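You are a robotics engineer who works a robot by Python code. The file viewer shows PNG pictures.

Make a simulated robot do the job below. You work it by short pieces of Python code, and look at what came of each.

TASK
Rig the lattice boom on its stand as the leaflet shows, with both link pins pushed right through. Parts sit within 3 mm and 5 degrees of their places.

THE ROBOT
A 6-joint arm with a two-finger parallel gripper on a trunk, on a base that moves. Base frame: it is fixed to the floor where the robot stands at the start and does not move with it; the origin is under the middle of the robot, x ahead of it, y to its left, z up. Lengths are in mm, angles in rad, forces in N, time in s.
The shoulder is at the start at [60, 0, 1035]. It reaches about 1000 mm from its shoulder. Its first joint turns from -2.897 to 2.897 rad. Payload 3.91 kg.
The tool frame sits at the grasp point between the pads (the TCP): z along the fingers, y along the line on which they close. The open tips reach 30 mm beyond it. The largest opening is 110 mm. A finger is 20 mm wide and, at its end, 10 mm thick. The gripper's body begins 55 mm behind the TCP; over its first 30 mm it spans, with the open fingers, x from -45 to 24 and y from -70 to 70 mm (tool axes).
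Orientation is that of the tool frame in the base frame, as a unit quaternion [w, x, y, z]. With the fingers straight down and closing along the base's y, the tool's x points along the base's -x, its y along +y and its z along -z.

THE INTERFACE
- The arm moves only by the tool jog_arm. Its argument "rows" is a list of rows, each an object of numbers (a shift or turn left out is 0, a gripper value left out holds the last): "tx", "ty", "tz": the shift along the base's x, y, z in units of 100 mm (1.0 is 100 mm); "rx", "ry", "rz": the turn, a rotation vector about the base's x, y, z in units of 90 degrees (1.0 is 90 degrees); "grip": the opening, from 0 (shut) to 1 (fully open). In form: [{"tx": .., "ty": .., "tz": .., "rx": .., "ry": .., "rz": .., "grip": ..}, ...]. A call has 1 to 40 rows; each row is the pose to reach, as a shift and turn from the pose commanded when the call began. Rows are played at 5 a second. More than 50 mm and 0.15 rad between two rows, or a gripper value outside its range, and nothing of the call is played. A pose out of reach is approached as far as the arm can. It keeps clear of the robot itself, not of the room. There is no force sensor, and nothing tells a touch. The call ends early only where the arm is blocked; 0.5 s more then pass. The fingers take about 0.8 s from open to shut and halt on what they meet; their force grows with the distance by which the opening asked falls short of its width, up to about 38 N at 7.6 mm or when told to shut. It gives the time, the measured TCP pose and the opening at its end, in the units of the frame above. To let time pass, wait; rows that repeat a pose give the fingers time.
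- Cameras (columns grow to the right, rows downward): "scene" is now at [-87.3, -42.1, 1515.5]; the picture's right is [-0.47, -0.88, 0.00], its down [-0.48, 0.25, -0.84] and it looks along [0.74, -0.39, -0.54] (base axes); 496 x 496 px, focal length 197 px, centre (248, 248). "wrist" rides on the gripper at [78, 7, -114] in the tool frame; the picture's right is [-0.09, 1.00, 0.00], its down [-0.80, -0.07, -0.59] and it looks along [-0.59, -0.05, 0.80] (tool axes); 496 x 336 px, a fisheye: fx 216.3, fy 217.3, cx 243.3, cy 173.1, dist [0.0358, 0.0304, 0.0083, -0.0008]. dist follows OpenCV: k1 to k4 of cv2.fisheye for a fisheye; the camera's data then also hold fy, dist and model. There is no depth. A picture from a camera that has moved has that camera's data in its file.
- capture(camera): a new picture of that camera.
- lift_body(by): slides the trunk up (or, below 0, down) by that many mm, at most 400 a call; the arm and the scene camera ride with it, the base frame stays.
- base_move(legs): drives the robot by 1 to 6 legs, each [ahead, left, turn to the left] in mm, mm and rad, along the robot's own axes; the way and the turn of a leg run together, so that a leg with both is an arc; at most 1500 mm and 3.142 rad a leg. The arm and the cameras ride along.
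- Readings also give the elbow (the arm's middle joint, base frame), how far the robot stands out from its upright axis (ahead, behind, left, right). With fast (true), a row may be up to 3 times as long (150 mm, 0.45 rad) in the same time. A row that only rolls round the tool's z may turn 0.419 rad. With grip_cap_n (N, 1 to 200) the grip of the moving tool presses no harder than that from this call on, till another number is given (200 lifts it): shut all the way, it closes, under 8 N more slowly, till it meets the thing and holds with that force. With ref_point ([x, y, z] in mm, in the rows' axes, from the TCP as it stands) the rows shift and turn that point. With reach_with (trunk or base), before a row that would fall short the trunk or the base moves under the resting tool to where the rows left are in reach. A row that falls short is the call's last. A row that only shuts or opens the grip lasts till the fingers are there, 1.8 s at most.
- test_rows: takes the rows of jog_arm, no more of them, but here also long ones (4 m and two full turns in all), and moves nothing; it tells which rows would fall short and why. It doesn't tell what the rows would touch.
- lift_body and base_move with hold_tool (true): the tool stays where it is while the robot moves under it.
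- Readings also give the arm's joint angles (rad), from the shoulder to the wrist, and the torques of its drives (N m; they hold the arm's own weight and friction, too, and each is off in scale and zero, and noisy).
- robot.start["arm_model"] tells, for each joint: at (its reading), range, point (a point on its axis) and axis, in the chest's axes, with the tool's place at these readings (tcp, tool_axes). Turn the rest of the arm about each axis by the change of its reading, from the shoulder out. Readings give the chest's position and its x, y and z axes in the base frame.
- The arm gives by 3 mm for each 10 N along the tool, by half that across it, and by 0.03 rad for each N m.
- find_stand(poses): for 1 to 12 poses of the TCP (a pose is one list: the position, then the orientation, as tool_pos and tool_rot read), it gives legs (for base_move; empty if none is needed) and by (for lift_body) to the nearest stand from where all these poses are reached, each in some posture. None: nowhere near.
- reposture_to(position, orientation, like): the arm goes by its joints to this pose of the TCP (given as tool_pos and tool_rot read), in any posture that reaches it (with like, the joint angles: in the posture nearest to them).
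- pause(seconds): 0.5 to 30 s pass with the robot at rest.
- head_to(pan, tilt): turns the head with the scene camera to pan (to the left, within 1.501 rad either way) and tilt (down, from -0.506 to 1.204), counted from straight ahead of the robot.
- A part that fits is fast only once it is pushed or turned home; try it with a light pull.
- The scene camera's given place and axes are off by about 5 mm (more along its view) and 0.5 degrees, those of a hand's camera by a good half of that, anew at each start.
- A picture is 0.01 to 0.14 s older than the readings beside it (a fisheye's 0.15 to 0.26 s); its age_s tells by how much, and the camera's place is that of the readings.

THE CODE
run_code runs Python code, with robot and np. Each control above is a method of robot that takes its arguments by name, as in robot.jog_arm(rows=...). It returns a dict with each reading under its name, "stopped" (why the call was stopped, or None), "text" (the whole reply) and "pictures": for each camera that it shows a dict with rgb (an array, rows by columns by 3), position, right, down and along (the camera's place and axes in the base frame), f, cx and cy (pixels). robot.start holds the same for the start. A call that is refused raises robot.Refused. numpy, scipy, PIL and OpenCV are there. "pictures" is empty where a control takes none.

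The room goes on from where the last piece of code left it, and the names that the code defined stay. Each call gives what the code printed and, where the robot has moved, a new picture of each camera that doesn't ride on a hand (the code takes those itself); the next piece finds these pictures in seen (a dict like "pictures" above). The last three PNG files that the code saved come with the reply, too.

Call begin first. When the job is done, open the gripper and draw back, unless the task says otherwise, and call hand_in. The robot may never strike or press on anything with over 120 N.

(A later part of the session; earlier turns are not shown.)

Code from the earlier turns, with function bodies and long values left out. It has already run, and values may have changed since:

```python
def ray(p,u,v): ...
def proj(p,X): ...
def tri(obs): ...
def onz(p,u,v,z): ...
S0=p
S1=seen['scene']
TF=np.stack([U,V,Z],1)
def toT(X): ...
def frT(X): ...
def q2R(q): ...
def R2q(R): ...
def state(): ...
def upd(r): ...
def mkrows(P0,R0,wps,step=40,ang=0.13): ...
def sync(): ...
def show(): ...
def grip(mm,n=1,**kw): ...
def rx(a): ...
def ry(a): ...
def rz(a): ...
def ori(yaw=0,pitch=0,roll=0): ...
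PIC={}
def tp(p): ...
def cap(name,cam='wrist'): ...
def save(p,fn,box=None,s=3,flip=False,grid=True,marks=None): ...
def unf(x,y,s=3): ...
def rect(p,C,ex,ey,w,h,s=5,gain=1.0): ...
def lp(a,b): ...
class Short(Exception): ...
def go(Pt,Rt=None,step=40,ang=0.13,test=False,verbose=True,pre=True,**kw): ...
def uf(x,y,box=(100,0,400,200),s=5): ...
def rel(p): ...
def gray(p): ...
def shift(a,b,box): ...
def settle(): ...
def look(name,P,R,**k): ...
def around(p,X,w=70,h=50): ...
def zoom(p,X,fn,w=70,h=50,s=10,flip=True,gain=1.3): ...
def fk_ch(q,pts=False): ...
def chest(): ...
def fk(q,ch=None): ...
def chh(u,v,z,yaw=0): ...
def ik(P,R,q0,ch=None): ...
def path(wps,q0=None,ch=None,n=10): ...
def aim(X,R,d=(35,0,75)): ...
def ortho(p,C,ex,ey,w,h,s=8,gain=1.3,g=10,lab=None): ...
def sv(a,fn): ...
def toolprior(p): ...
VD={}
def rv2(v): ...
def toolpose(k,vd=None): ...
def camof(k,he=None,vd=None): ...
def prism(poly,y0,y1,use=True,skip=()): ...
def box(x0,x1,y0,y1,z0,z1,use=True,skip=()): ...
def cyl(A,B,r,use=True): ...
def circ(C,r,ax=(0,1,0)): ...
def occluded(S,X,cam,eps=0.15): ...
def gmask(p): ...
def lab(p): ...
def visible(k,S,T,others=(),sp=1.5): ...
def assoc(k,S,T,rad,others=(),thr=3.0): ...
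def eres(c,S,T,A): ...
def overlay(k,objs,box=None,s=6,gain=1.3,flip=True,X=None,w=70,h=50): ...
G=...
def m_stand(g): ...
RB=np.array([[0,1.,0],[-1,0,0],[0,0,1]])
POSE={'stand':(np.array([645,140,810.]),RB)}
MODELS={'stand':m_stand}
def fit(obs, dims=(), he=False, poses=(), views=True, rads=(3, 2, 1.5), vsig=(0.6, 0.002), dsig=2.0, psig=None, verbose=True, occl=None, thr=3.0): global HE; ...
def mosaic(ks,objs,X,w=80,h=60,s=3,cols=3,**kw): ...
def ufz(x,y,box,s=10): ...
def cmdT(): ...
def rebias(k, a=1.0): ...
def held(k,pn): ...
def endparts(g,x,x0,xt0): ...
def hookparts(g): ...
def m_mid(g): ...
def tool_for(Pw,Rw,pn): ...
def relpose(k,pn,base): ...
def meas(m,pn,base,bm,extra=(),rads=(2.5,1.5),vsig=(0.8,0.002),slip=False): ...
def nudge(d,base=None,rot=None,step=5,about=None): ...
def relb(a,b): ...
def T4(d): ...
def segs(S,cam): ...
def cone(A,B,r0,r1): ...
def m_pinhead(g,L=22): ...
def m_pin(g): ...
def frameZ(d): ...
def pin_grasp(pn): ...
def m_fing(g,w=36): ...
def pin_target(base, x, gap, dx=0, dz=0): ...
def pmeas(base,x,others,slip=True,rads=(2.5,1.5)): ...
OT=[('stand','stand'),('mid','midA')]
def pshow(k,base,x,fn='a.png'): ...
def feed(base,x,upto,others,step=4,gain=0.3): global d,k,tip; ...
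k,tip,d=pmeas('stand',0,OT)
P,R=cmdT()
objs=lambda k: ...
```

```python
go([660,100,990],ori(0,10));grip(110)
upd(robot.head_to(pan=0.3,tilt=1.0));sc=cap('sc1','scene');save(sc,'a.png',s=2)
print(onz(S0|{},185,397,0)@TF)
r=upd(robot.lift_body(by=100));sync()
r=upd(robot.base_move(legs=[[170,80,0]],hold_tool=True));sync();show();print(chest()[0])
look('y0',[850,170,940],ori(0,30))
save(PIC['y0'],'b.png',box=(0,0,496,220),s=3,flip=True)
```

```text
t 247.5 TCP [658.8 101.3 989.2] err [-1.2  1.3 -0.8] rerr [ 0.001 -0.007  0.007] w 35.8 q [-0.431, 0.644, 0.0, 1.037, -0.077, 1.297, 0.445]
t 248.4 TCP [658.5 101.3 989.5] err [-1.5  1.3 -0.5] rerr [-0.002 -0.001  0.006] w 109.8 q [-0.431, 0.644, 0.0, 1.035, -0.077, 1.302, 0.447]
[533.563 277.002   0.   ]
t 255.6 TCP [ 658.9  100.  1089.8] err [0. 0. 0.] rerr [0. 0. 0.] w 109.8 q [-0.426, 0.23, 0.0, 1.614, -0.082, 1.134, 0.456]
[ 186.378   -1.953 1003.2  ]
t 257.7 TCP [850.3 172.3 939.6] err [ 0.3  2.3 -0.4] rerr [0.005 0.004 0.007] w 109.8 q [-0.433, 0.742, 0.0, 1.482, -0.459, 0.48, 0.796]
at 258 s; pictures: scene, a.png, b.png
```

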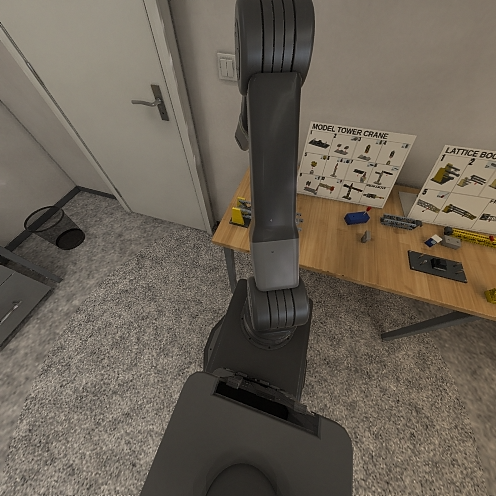

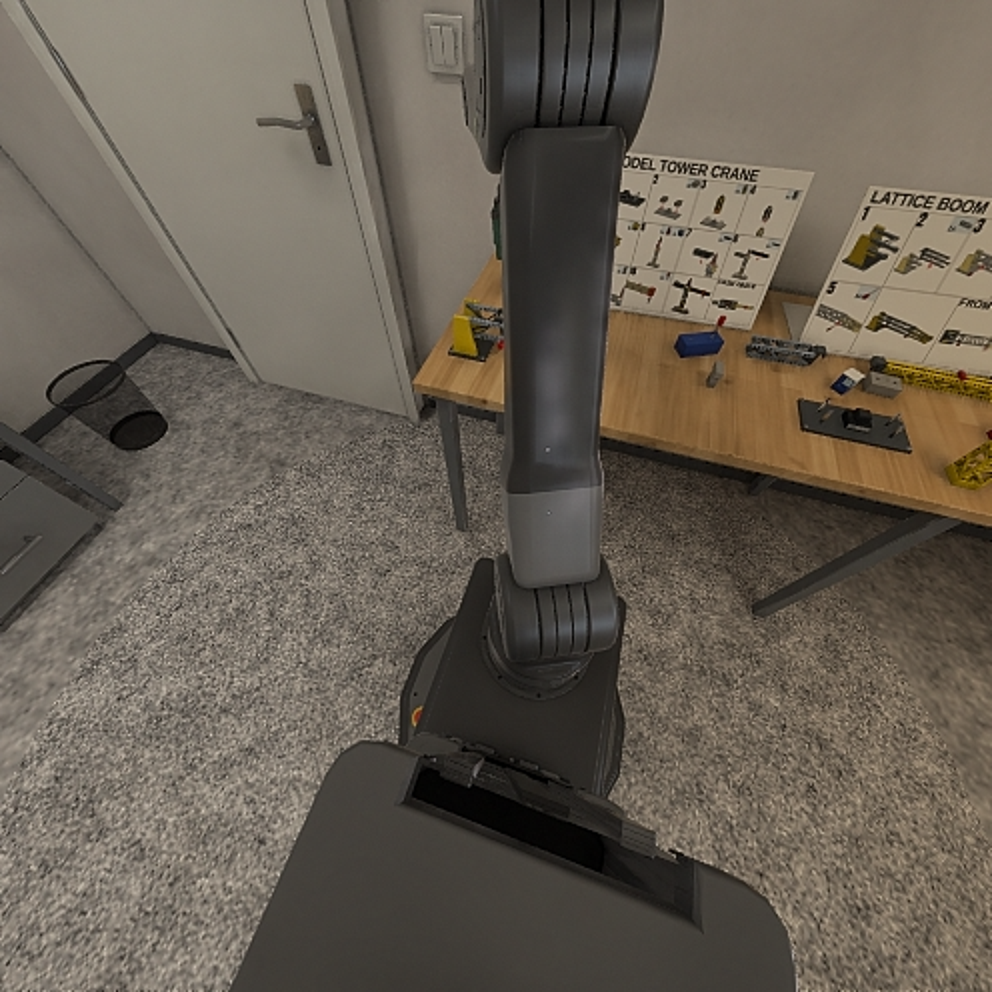

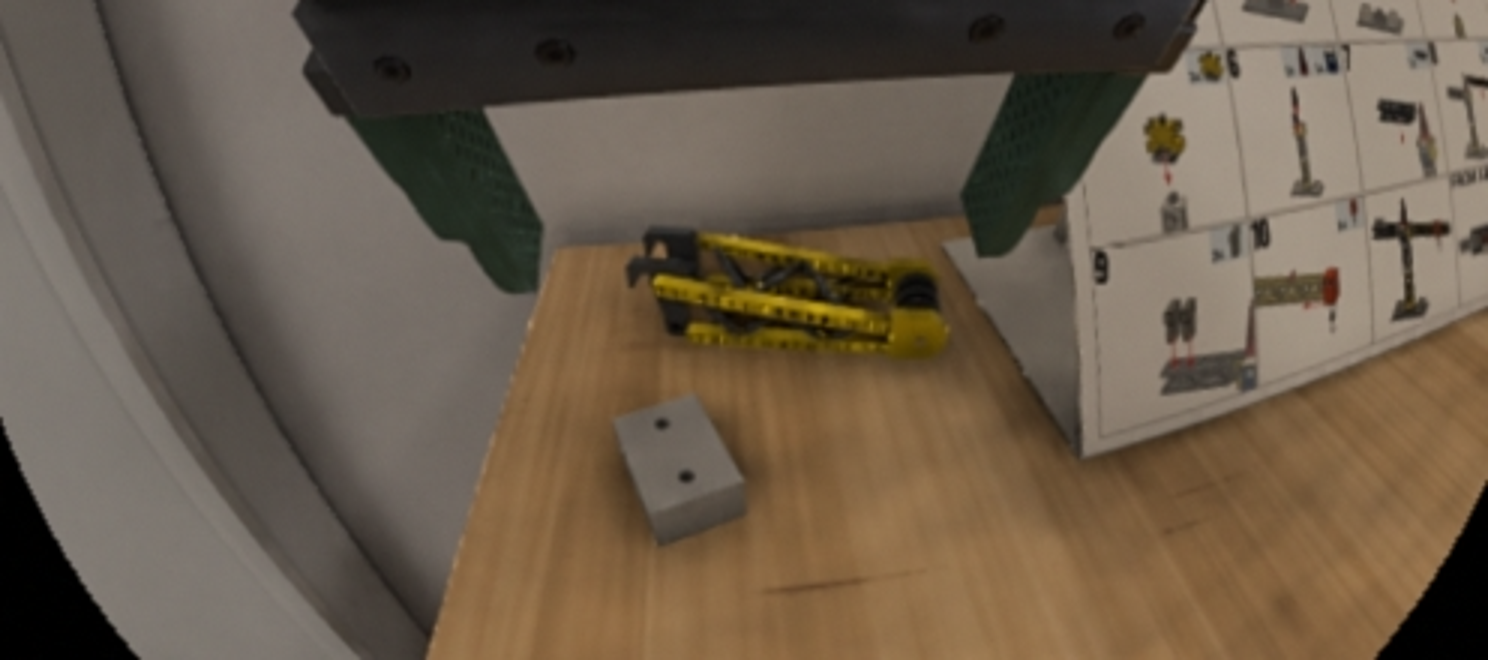

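```python
c=camof('y0')
for n,(x,y),z in [('farL',(553,246),759.5),('farR',(1060,206),759.5),('leafBL',(1083,458),760),('leafBack',(941,243),760),('lug',(672,334),759.5),('tipN',(925,357),759.5),('blk',(660,545),759.5),('blk2',(746,514),759.5),('blkT',(696,394),785)]:
    print(n,onz(c,*unf(x,y+348),z))
print(tri([(tp(S0),209,218.5),(tp(S1),130,212)]))
look('y1',[940,175,870],ori(-8,40));zoom(camof('y1'),[1005,160,780],'a.png',w=110,h=60,s=6)
look('y2',[950,200,900],ori(-25,15));zoom(camof('y2'),[1005,160,780],'b.png',w=110,h=60,s=6)
```

```text
farL [1120.343  309.916  759.5  ]
farR [1119.255  -72.903  759.5  ]
leafBL [894.571  26.023 760.   ]
leafBack [1086.857   36.925  760.   ]
lug [1017.085  217.861  759.5  ]
tipN [978.969  80.22  759.5  ]
blk [879.266 218.1   759.5  ]
blk2 [892.544 181.885 759.5  ]
blkT [942.611 200.791 785.   ]
(array([1035.111,   43.316, 1030.629]), [[-0.0, -0.1], [0.0, 0.1]])
t 259.2 TCP [939.7 176.7 869.7] err [-0.3  1.7 -0.3] rerr [-0.    -0.001 -0.001] w 109.8 q [-0.374, 1.0, 0.0, 1.361, -1.159, 0.354, 1.548]
a.png (125, 38, 345, 158)
t 261.1 TCP [951.1 201.  897.8] err [ 1.1  1.  -2.2] rerr [ 0.002  0.002 -0.   ] w 109.8 q [-0.415, 1.093, 0.0, 0.796, -0.218, 1.091, 0.942]
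b.png (124, 65, 344, 185)
at 262 s; pictures: scene, a.png, b.png
```

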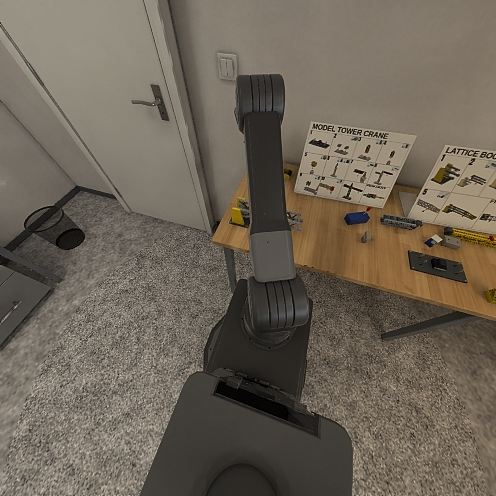

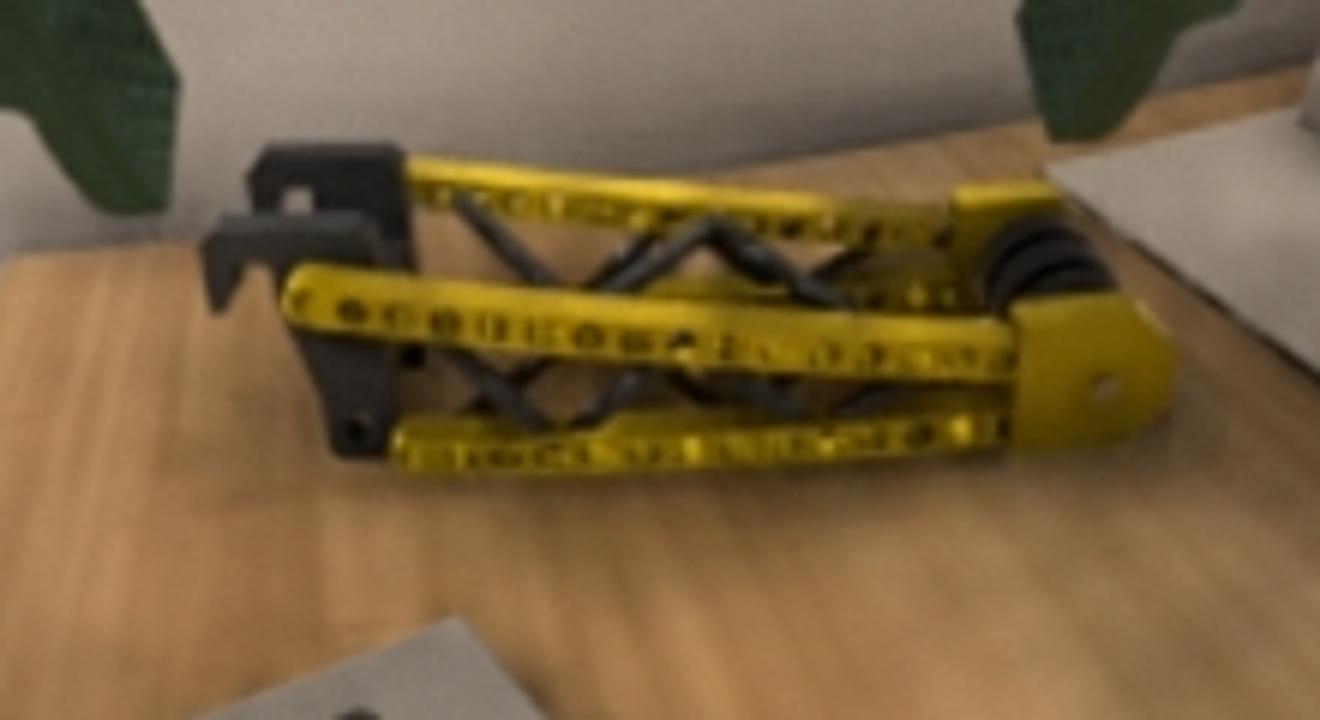

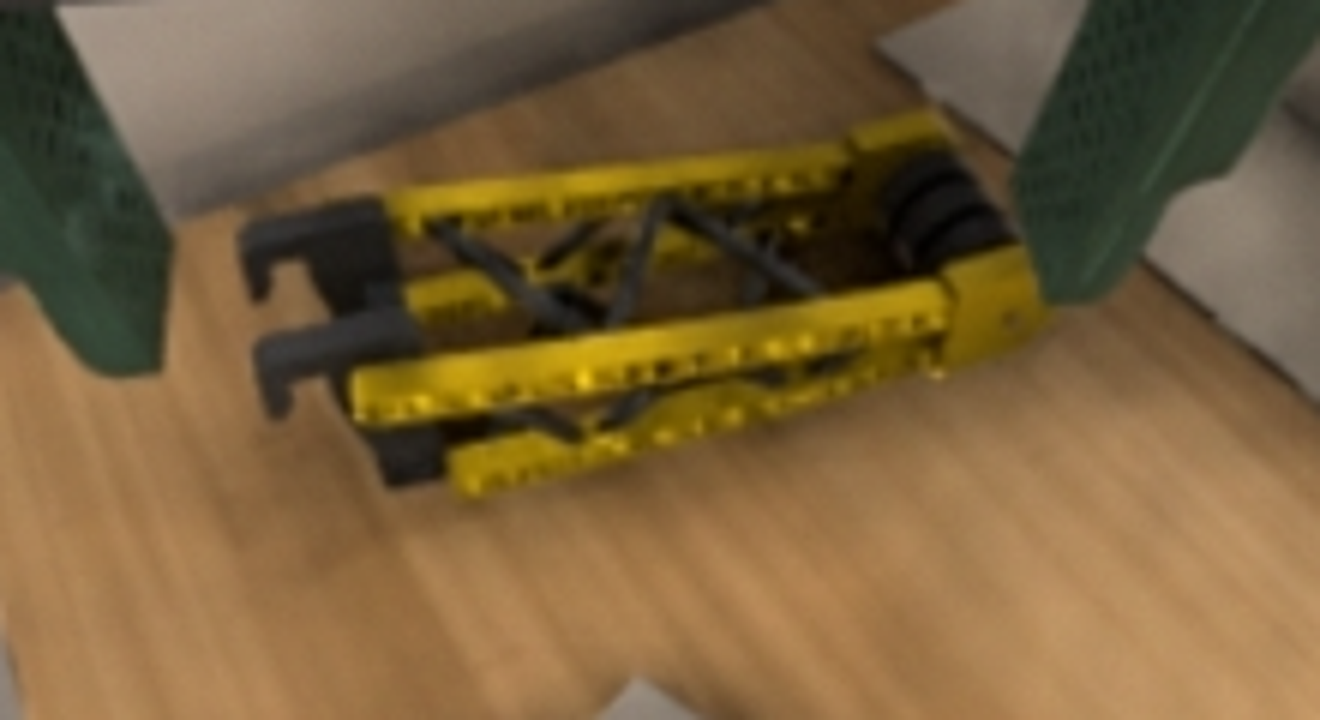

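```python
b1=(125,38,345,158);b2=(124,65,344,185)
def T2(a,b): return tri([(camof('y1'),*ufz(*a,b1,6)),(camof('y2'),*ufz(*b,b2,6))])
A=T2((355,430),(417,458));Bp=T2((1104,386),(1014,320));print(A,Bp,T2((1012,301),(940,283)),T2((1050,162),(878,42)))
dv=Bp[0]-A[0];print(np.degrees(np.arctan2(dv[1],dv[0])),np.linalg.norm(dv))
c=camof('y0');Pt,Rt=toolpose('y0')
for u,v in[(65,290),(432,285),(95,238),(398,222)]:
    o,dd=ray(c,u,v);o=Rt.T@(o-Pt);dd=Rt.T@dd
    print([(o+dd*(x-o[0])/dd[0]).round(0) for x in(20,24,32)])
print('skirt',onz(PIC['sc1'],160*0+77,168,0),onz(PIC['sc1'],130,191,0),onz(PIC['sc1'],207,212,0))
sc=tp(seen['scene']);print('switch',tri([(PIC['sc1'],222,21),(sc,227,66.5),(tp(S0),137,195),(tp(S1),61,185)]))
```

```text
(array([1013.722,  213.265,  768.515]), [[-1.4, 1.0], [0.9, -1.2]]) (array([974.967,  85.457, 775.171]), [[-0.3, 0.2], [0.2, -0.2]]) (array([983.156, 102.36 , 791.199]), [[0.8, -0.6], [-0.7, 0.5]]) (array([1080.021,   37.435,  765.312]), [[0.4, -0.3], [-0.4, 0.3]])
-106.86885842291431 133.72003884499046
[array([ 20., -56., -97.]), array([ 24., -51., -99.]), array([  32.,  -42., -101.])]
[array([ 20.,  55., -99.]), array([  24.,   52., -101.]), array([  32.,   45., -103.])]
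[array([ 20., -54., -76.]), array([ 24., -50., -78.]), array([ 32., -41., -84.])]
[array([ 20.,  56., -75.]), array([ 24.,  52., -78.]), array([ 32.,  45., -84.])]
skirt [1166.851 2292.15     0.   ] [1027.049 1516.879    0.   ] [998.791 672.562   0.   ]
switch (array([1108.854,  435.423, 1160.413]), [[-1.1, -1.2], [-0.3, -1.3], [1.0, 0.1], [0.5, 1.0]])
at 262 s; pictures: none, as the robot has not moved
```

```python
MODELS['hook']=hookparts
Rh_=rz(-13.2)@RB;POSE['head']=(np.array([1013.7,213.3,766.4])+Rh_@[0,19.3,0],Rh_)
hp=[5,5,.7,.003,.02,.05]
fit([(k,'hook','head') for k in['y0','y1','y2']],poses=['head'],rads=(4,3,2,1.5),psig={'head':hp})
Ph,Rh=POSE['head']
sv(np.vstack([ortho(camof(k),Ph+Rh@[62,-28,15],Rh[:,0],-Rh[:,2],180,64,8,g=10,lab=(62,-15)) for k in['y1','y2']]),'a.png')
sv(np.vstack([overlay(k,[(hookparts(G),POSE['head'])],box=b,s=5) for k,b in[('y1',b1),('y2',b2)]]),'b.png')
```

```text
n 468 med|e| 0.17 inl 0.87
head [1033.28  209.4   766.49] [  0.03   0.01 -12.6 ] sd [0.5  0.85 0.54] [0.16 0.48 0.43]
at 262 s; pictures: a.png, b.png
```

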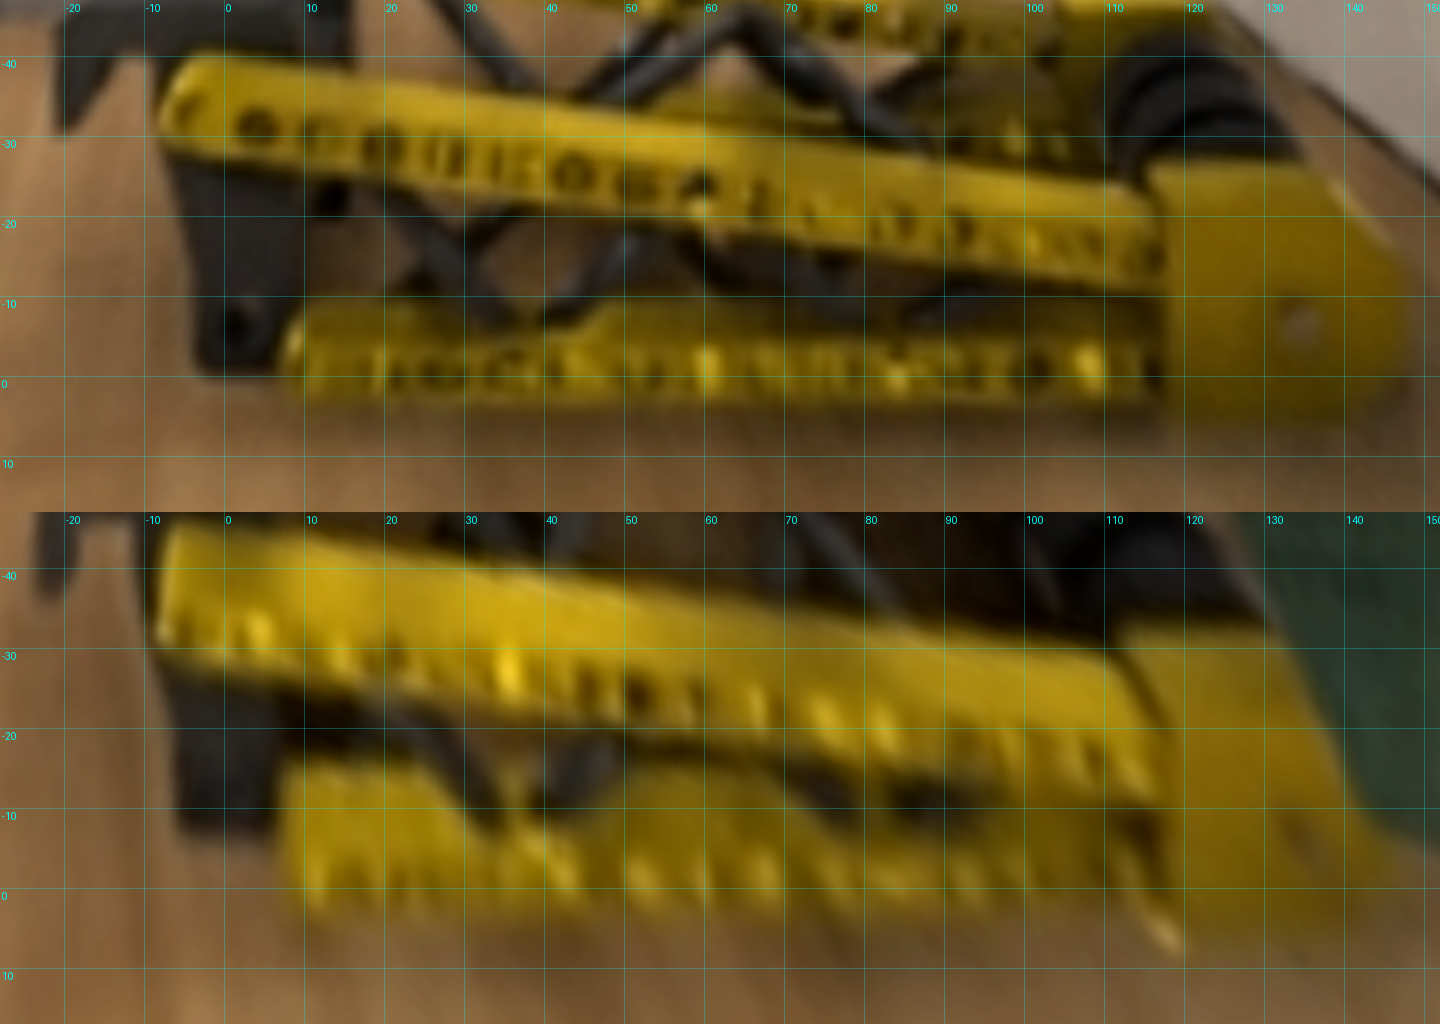

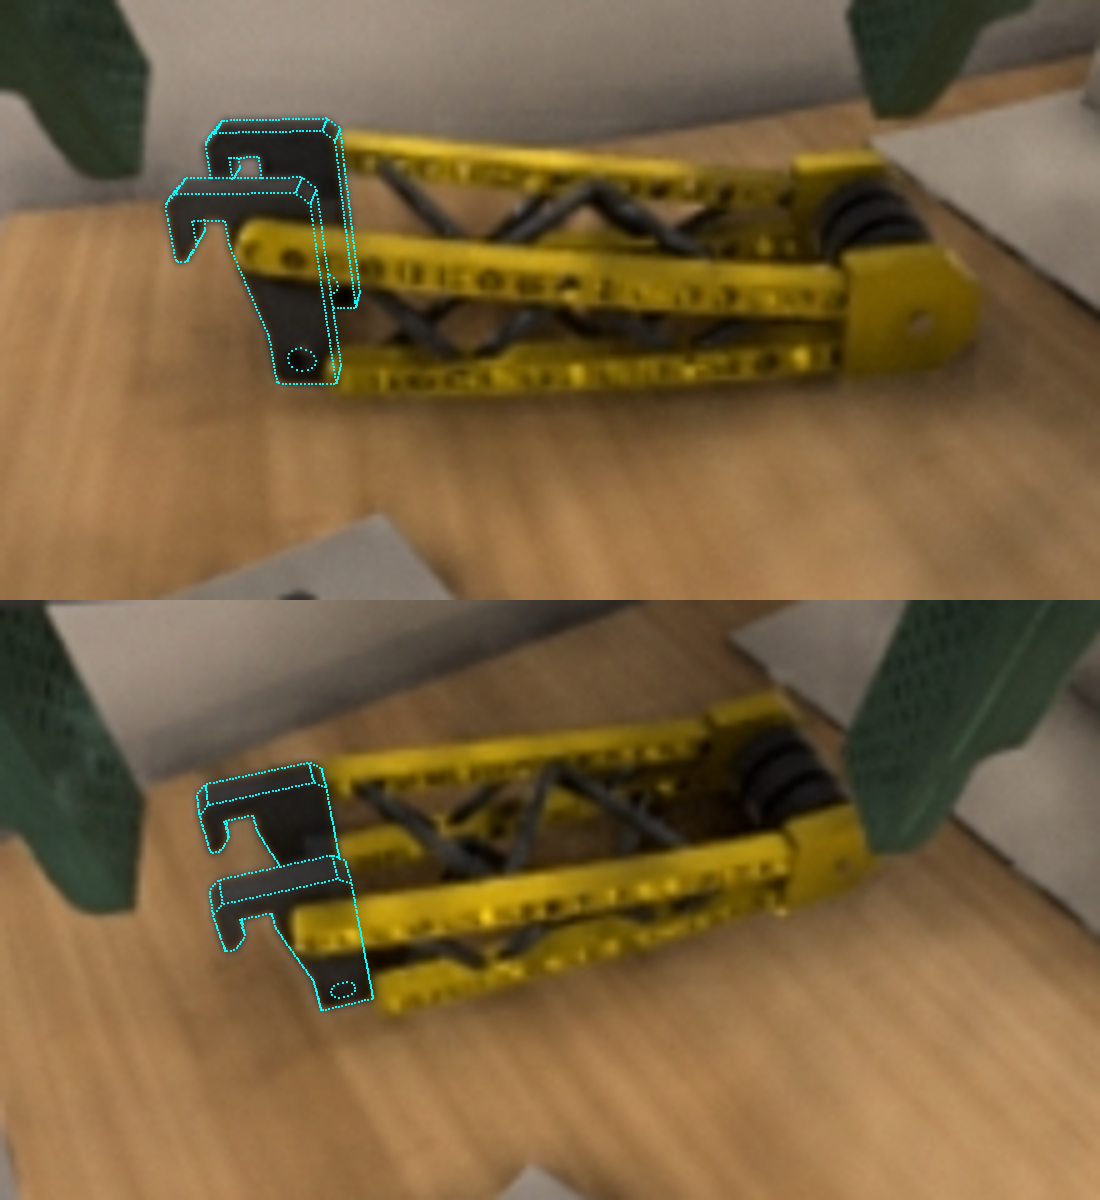

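```python
G.update(tz0=32.,tz1=14.3,xe=118.,ez0=-6.8,ez1=21.,xe1=148.,hxt0=-8.15,hxl0=7.4)
def m_head(g):
    S=hookparts(g);hc=g['hc'];xa=g['hxt0']+hc;xe=g['xe']
    for s in(1,-1):
        y0,y1=s*g['yi'],s*g['yo']
        S+=[prism([(xa,g['tz0']-hc*1.01),(xe,g['tz1']-hc*1.01),(xe,g['tz1']+hc*1.01),(xa,g['tz0']+hc*1.01)],y0,y1,skip=(1,3)),
            box(g['hxl0']+hc,xe,y0,y1,-hc,hc,skip=(1,3)),
            cyl((xa,y0,g['tz0']),(xa,y1,g['tz0']),hc-.25),cyl((g['hxl0']+hc,y0,0),(g['hxl0']+hc,y1,0),hc-.25),
            prism([(xe,g['ez0']),(g['xe1']-8,g['ez0']),(g['xe1'],g['ez0']+8),(g['xe1'],g['ez1']-8),(g['xe1']-8,g['ez1']),(xe,g['ez1'])],y0,y1)]
    S.append(cyl((135,-19,7),(135,19,7),12,False))
    return S
MODELS['head']=m_head
YK=['y0','y1','y2']
fit([(k,'head','head') for k in YK],dims=['tz0','tz1','xe','ez0','ez1','xe1','hxt0','hxl0'],poses=['head'],rads=(3,2,1.5),psig={'head':[5,5,.7,.003,.005,.05]})
sv(np.vstack([overlay(k,[(m_head(G),POSE['head'])],box=b,s=5) for k,b in[('y1',b1),('y2',b2)]]),'b.png')
Ph,Rh=POSE['head'];yawh=np.degrees(np.arctan2(Rh[1,0],Rh[0,0]));gp=Ph+Rh@[44,0,29.5];print(gp,yawh)
for ch in[chh(186,-2,1003),chh(240,20,1003),chh(260,30,1003),chh(260,30,1050),chh(280,30,1003)]:
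    print(ch[0],np.hypot(533-ch[0][0],277-ch[0][1]))
    for dz in(0,70): print(ik(gp+[0,0,dz],ori(yawh),[-.2,1.2,0,.5,0,1.4,1.9],ch))
```

```text
n 2677 med|e| 0.27 inl 0.83
{'tz0': 31.82, 'tz1': 12.96, 'xe': 117.72, 'ez0': -7.26, 'ez1': 20.6, 'xe1': 148.08, 'hxt0': -8.79, 'hxl0': 6.49}
head [1033.28  209.37  766.71] [ -0.15  -0.06 -12.32] sd [0.44 0.64 0.47] [0.12 0.19 0.21]
[1023.872  166.465  796.324] -102.32478174146148
[ 186.   -2. 1003.] 445.25273721786374
(array([-0.296,  1.624,  0.   , -0.11 , -0.   ,  1.628,  2.082]), False)
(array([-0.296,  1.602,  0.   , -0.253, -0.   ,  1.793,  2.082]), False)
[ 240.   20. 1003.] 389.74093959962687
(array([-0.288,  1.335,  0.   ,  0.528, -0.   ,  1.279,  2.075]), True)
(array([-0.288,  1.25 ,  0.   ,  0.507, -0.   ,  1.386,  2.075]), True)
[ 260.   30. 1003.] 368.1548587211637
(array([-0.283,  1.275,  0.   ,  0.662, -0.   ,  1.206,  2.069]), True)
(array([-0.283,  1.186,  0.   ,  0.643, -0.   ,  1.314,  2.069]), True)
[ 260.   30. 1050.] 368.1548587211637
(array([-0.283,  1.345,  0.   ,  0.652, -0.   ,  1.145,  2.069]), True)
(array([-0.283,  1.244,  0.   ,  0.66 , -0.   ,  1.239,  2.069]), True)
[ 280.   30. 1003.] 353.5788455210521
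(array([-0.291,  1.228,  0.   ,  0.769, -0.   ,  1.146,  2.077]), True)
(array([-0.291,  1.135,  0.   ,  0.752, -0.   ,  1.256,  2.077]), True)
at 262 s; pictures: b.png
```

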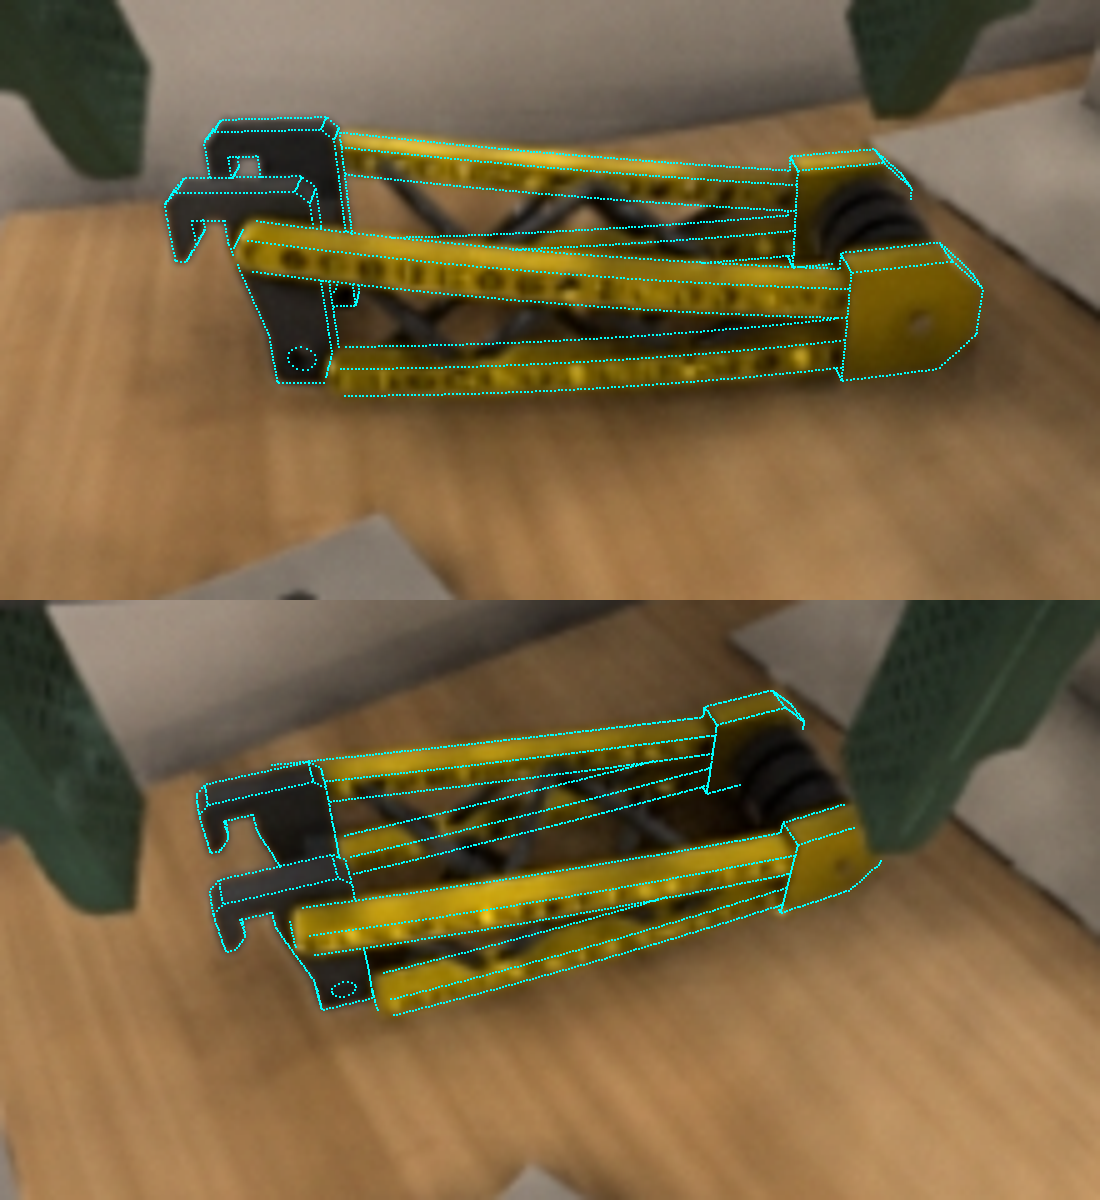

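```python
go([900,180,930],ori(-40,5))
r=upd(robot.base_move(legs=[[70,25,0]],hold_tool=True));sync();show();print(chest()[0],r['text'][-300:])
go([930,175,920],ori(yawh,0));grip(78)
p=look('y3',gp+[0,0,75],ori(yawh,0),step=20)
fit([(k,'head','head') for k in YK+['y3']],dims=['tz0','tz1','hxt0','hxl0'],poses=['head'],rads=(3,2,1.5),psig={'head':[5,5,.7,.003,.005,.05]})
print(VD['y3'],toolpose('y3')[0],cmdT()[0])
sv(overlay('y3',[(m_head(G),POSE['head'])],box=(0,0,496,230),s=3),'a.png')
```

```text
t 262.7 TCP [899.6 181.4 928.4] err [-0.4  1.4 -1.6] rerr [ 0.003  0.    -0.002] w 109.8 q [-0.386, 0.99, 0.0, 0.873, -0.08, 1.241, 1.115]
t 264.8 TCP [900.9 180.9 930. ] err [0. 0. 0.] rerr [0. 0. 0.] w 109.8 q [-0.391, 0.831, 0.0, 1.183, -0.087, 1.087, 1.133]
[ 258.622   23.399 1003.7  ] .8, 1331.2]
trunk travel left (down, up): [-418.0, 122.0]
robot x, y, heading: [245.6, -70.3, -0.372]
stands out: [699.0, 280.0, 280.0, 280.0]
chest position: [249.0, -73.7, 1003.7]
chest axes: [[0.9316, -0.3634, -0.0016], [0.3634, 0.9316, -0.0007], [0.0018, 0.0, 1.0]]
head pan, tilt: [0.298, 1.002]
t 267.1 TCP [929.3 175.5 919.3] err [-0.7  0.5 -0.7] rerr [-0.004 -0.002  0.001] w 109.8 q [-0.34, 0.913, 0.0, 1.037, -0.005, 1.189, 2.135]
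t 267.8 TCP [929.3 175.8 919.4] err [-0.7  0.8 -0.6] rerr [-0.006 -0.     0.001] w 77.9 q [-0.342, 0.915, 0.0, 1.037, -0.005, 1.19, 2.135]
t 269.5 TCP [1022.5  166.8  870.2] err [-1.4  0.4 -1.1] rerr [-0.006 -0.     0.001] w 77.9 q [-0.284, 1.182, 0.0, 0.635, -0.005, 1.325, 2.077]
n 3034 med|e| 0.25 inl 0.84
{'tz0': 31.83, 'tz1': 12.93, 'hxt0': -8.42, 'hxl0': 6.17}
head [1033.36  209.36  766.57] [ -0.28  -0.07 -12.49] sd [0.35 0.39 0.36] [0.11 0.13 0.12]
[ 0.198 -0.105  0.318 -0.    -0.     0.   ] [1022.97   166.745  869.699] [1023.872  166.465  871.324]
at 270 s; pictures: scene, a.png
```

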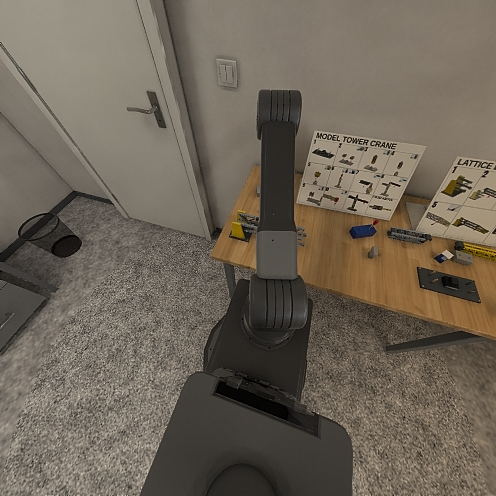

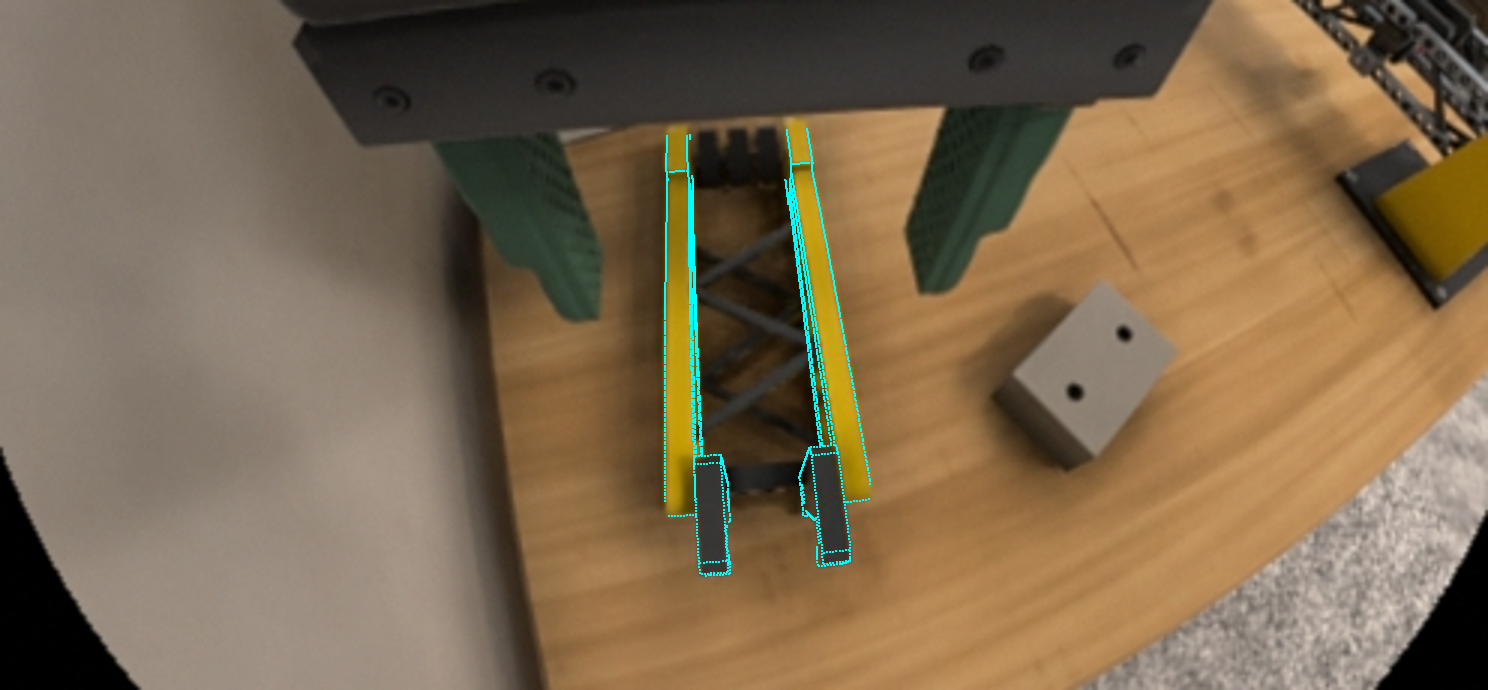

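```python
rebias('y3')
Ph,Rh=POSE['head'];yawh=np.degrees(np.arctan2(Rh[1,0],Rh[0,0]));gp=Ph+Rh@[44,0,29.5]
p=look('y4',gp,ori(yawh,0),step=12)
fit([('y4','head','head')],rads=(2,1.5));Pt,Rt=toolpose('y4');print(Rt.T@(Ph-Pt))
grip(62);grip(0,grip_cap_n=30)
POSE['@head']=(Rt.T@(Ph-Pt),Rt.T@Rh)
look('y5',gp+[0,0,40],None,step=10)
look('y6',gp+[-60,0,110],None,step=20)
fit([(k,'head','@head') for k in['y5','y6']],poses=['@head'],views=False,rads=(4,3,2,1.5),psig={'@head':[1,2,1,.01,.01,.01]})
print(POSE['@head'][1])
sv(overlay('y6',[(m_head(G),held('y6','@head'))],box=(80,0,420,200),s=4),'b.png')
```

```text
t 271.9 TCP [1024.2  166.2  797.6] err [ 0.3 -0.3  1.3] rerr [-0.006 -0.     0.003] w 77.9 q [-0.284, 1.276, 0.0, 0.653, -0.005, 1.211, 2.077]
n 282 med|e| 0.16 inl 0.86
[44.359  0.259 29.897]
t 273.2 TCP [1024.1  166.6  797.6] err [0.3 0.1 1.3] rerr [-0.006 -0.     0.003] w 62.2 q [-0.286, 1.276, 0.0, 0.651, -0.005, 1.213, 2.077]
t 274.4 TCP [1024.   166.4  797.9] err [ 0.2 -0.2  1.6] rerr [-0.004 -0.007  0.004] w 55.3 q [-0.286, 1.272, 0.0, 0.658, -0.007, 1.204, 2.079]
t 275.6 TCP [1022.6  167.2  836.5] err [-1.2  0.7  0.2] rerr [-0.002 -0.006  0.004] w 55.2 q [-0.286, 1.22, 0.0, 0.653, -0.005, 1.264, 2.077]
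t 277.7 TCP [963.7 166.6 907.1] err [-0.1  0.1  0.8] rerr [-0.006 -0.     0.003] w 55.2 q [-0.311, 0.997, 0.0, 0.908, -0.005, 1.237, 2.105]
n 554 med|e| 0.18 inl 0.81
@head [44.4  -0.01 29.84] [   0.32 -179.88   -0.43] sd [0.18 0.14 0.19] [0.24 0.28 0.11]
[[-1.    -0.004 -0.002]
 [-0.004  1.     0.005]
 [ 0.002  0.005 -1.   ]]
at 278 s; pictures: scene, b.png
```

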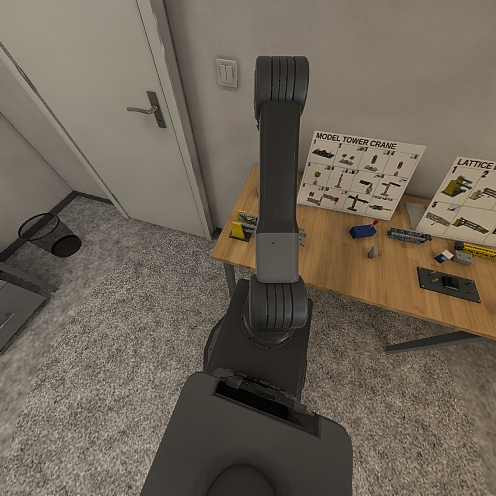

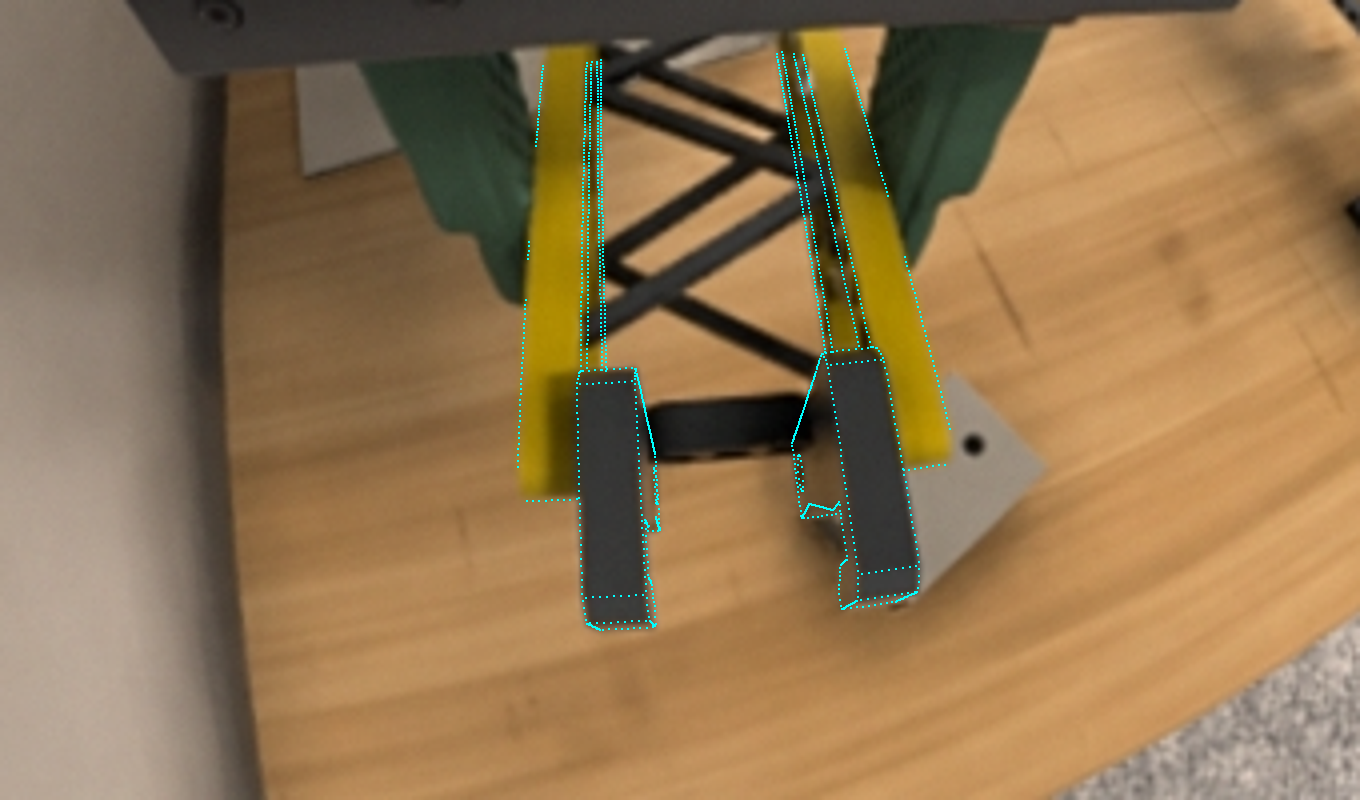

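```python
go([780,160,940],ori(-90,0))
r=upd(robot.base_move(legs=[[-130,0,0],[0,-200,0]]));sync();show();print(chest()[0])
r=upd(robot.lift_body(by=-100,hold_tool=True));sync();show()
Pm,Rm=POSE['midA'];POSE['end']=(Pm+Rm@[G['L'],0,0],Rm)
G['hxt0']=-8.15;G['hxl0']=7.2
P,R=tool_for(POSE['end'][0]+Rm@[0,0,30],Rm,'@head');print(P)
go(P+[0,-15,35],R)
look('k0',P+[0,15,20],R,step=15)
look('k1',P,R,step=15)
fit([(k,m,pn) for k in['k0','k1'] for m,pn in[('mid','midA'),('head','@head')]],rads=(3,2,1.5))
print(VD['k0'],VD['k1'],relpose('k1','@head','end'))
sv(overlay('k1',[(m_head(G),held('k1','@head')),(m_mid(G),POSE['midA'])],box=(150,0,330,120),s=8),'b.png')
```

```text
t 279.6 TCP [780.6 161.5 942. ] err [0.6 1.5 2. ] rerr [ 0.001 -0.006  0.005] w 55.2 q [-0.415, 0.606, 0.0, 1.541, -0.002, 0.991, 1.99]
t 282.1 TCP [653.5 -39.4 941.8] err [0. 0. 0.] rerr [0. 0. 0.] w 55.2 q [-0.415, 0.606, 0.0, 1.539, -0.002, 0.991, 1.99]
[ 129.521 -178.5   1003.1  ]
t 284.2 TCP [654.2 -40.6 941.6] err [0. 0. 0.] rerr [0. 0. 0.] w 55.2 q [-0.415, 0.478, 0.0, 1.417, -0.002, 1.241, 1.99]
[652.152 -80.658 870.943]
t 285.2 TCP [651.9 -95.9 906.4] err [-0.2 -0.2  0.5] rerr [0.002 0.001 0.003] w 55.2 q [-0.307, 0.485, 0.0, 1.518, 0.002, 1.124, 1.871]
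t 286.4 TCP [651.8 -65.2 891.9] err [-0.4  0.5  1. ] rerr [0.002 0.001 0.003] w 55.2 q [-0.367, 0.52, 0.0, 1.518, 0.0, 1.091, 1.932]
t 287.8 TCP [651.1 -80.3 871.1] err [-1.1  0.4  0.2] rerr [ 0.001 -0.     0.003] w 55.2 q [-0.337, 0.541, 0.0, 1.555, 0.002, 1.033, 1.901]
n 701 med|e| 0.15 inl 0.86
[ 0.433 -0.118  0.347  0.    -0.    -0.   ] [ 0.261 -0.101  0.026 -0.    -0.     0.   ] (array([ 0.88 , -1.16 , 30.697]), array([ 0.027, -0.054,  0.267]))
at 288 s; pictures: scene, b.png
```

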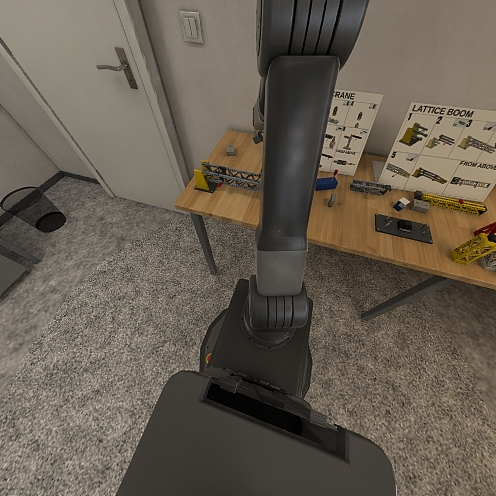

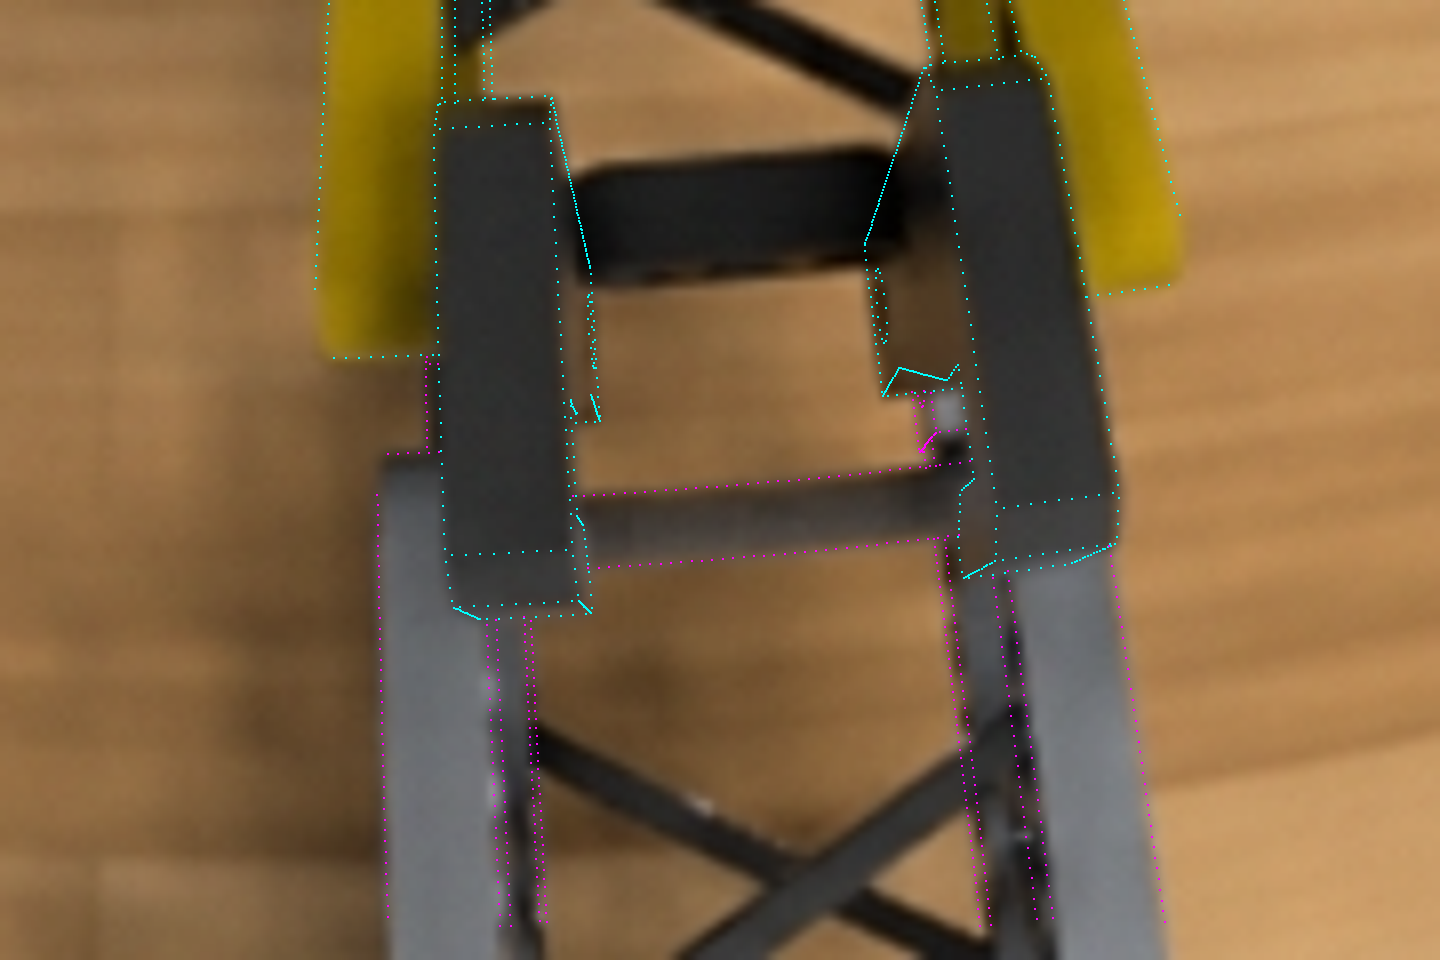

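```python
t,r=relpose('k1','@head','end')
nudge([-t[0],-t[1],-8],'end',rot=[0,0,-0.27],about=held('k1','@head')[0]);k,t,r=meas('head','@head','midA','mid');t=t-[G['L'],0,0]
def hm(slip=True):
    k,t,r=meas('head','@head','midA','mid',slip=slip);return k,t-[G['L'],0,0],r
nudge([0.7*(0.05-t[0]),-0.7*t[1],17.5-t[2]],'end');k,t,r=hm()
nudge([0.6*(0.05-t[0]),-0.6*t[1],15-t[2]],'end');k,t,r=hm()
sv(overlay(k,[(m_head(G),held(k,'@head')),(m_mid(G),POSE['midA'])],box=(150,0,330,120),s=8),'b.png')
```

```text
v37 rel [176.38   0.77  22.72] [-0.02  0.02 -0.27] vd [-0.15 -0.48  0.56] tq [-0.16, -16.81, -0.7, -7.34, -0.64, 0.4, -0.11]
  slip [-0.15 -0.01 -0.01] [-0.01  0.06 -0.  ]
v38 rel [176.55   0.18  16.8 ] [-0.1   0.01 -0.3 ] vd [ 0.62 -0.18  0.8 ] tq [0.03, -17.16, -0.82, -7.21, -0.66, 0.46, -0.11]
  slip [-0.1  -0.02 -0.01] [-0.02 -0.    0.01]
v39 rel [176.41   0.15  15.89] [-0.1  -0.01 -0.24] vd [ 0.35 -0.19 -0.18] tq [0.21, -16.79, -0.74, -7.3, -0.64, 0.45, -0.11]
at 292 s; pictures: scene, b.png
```

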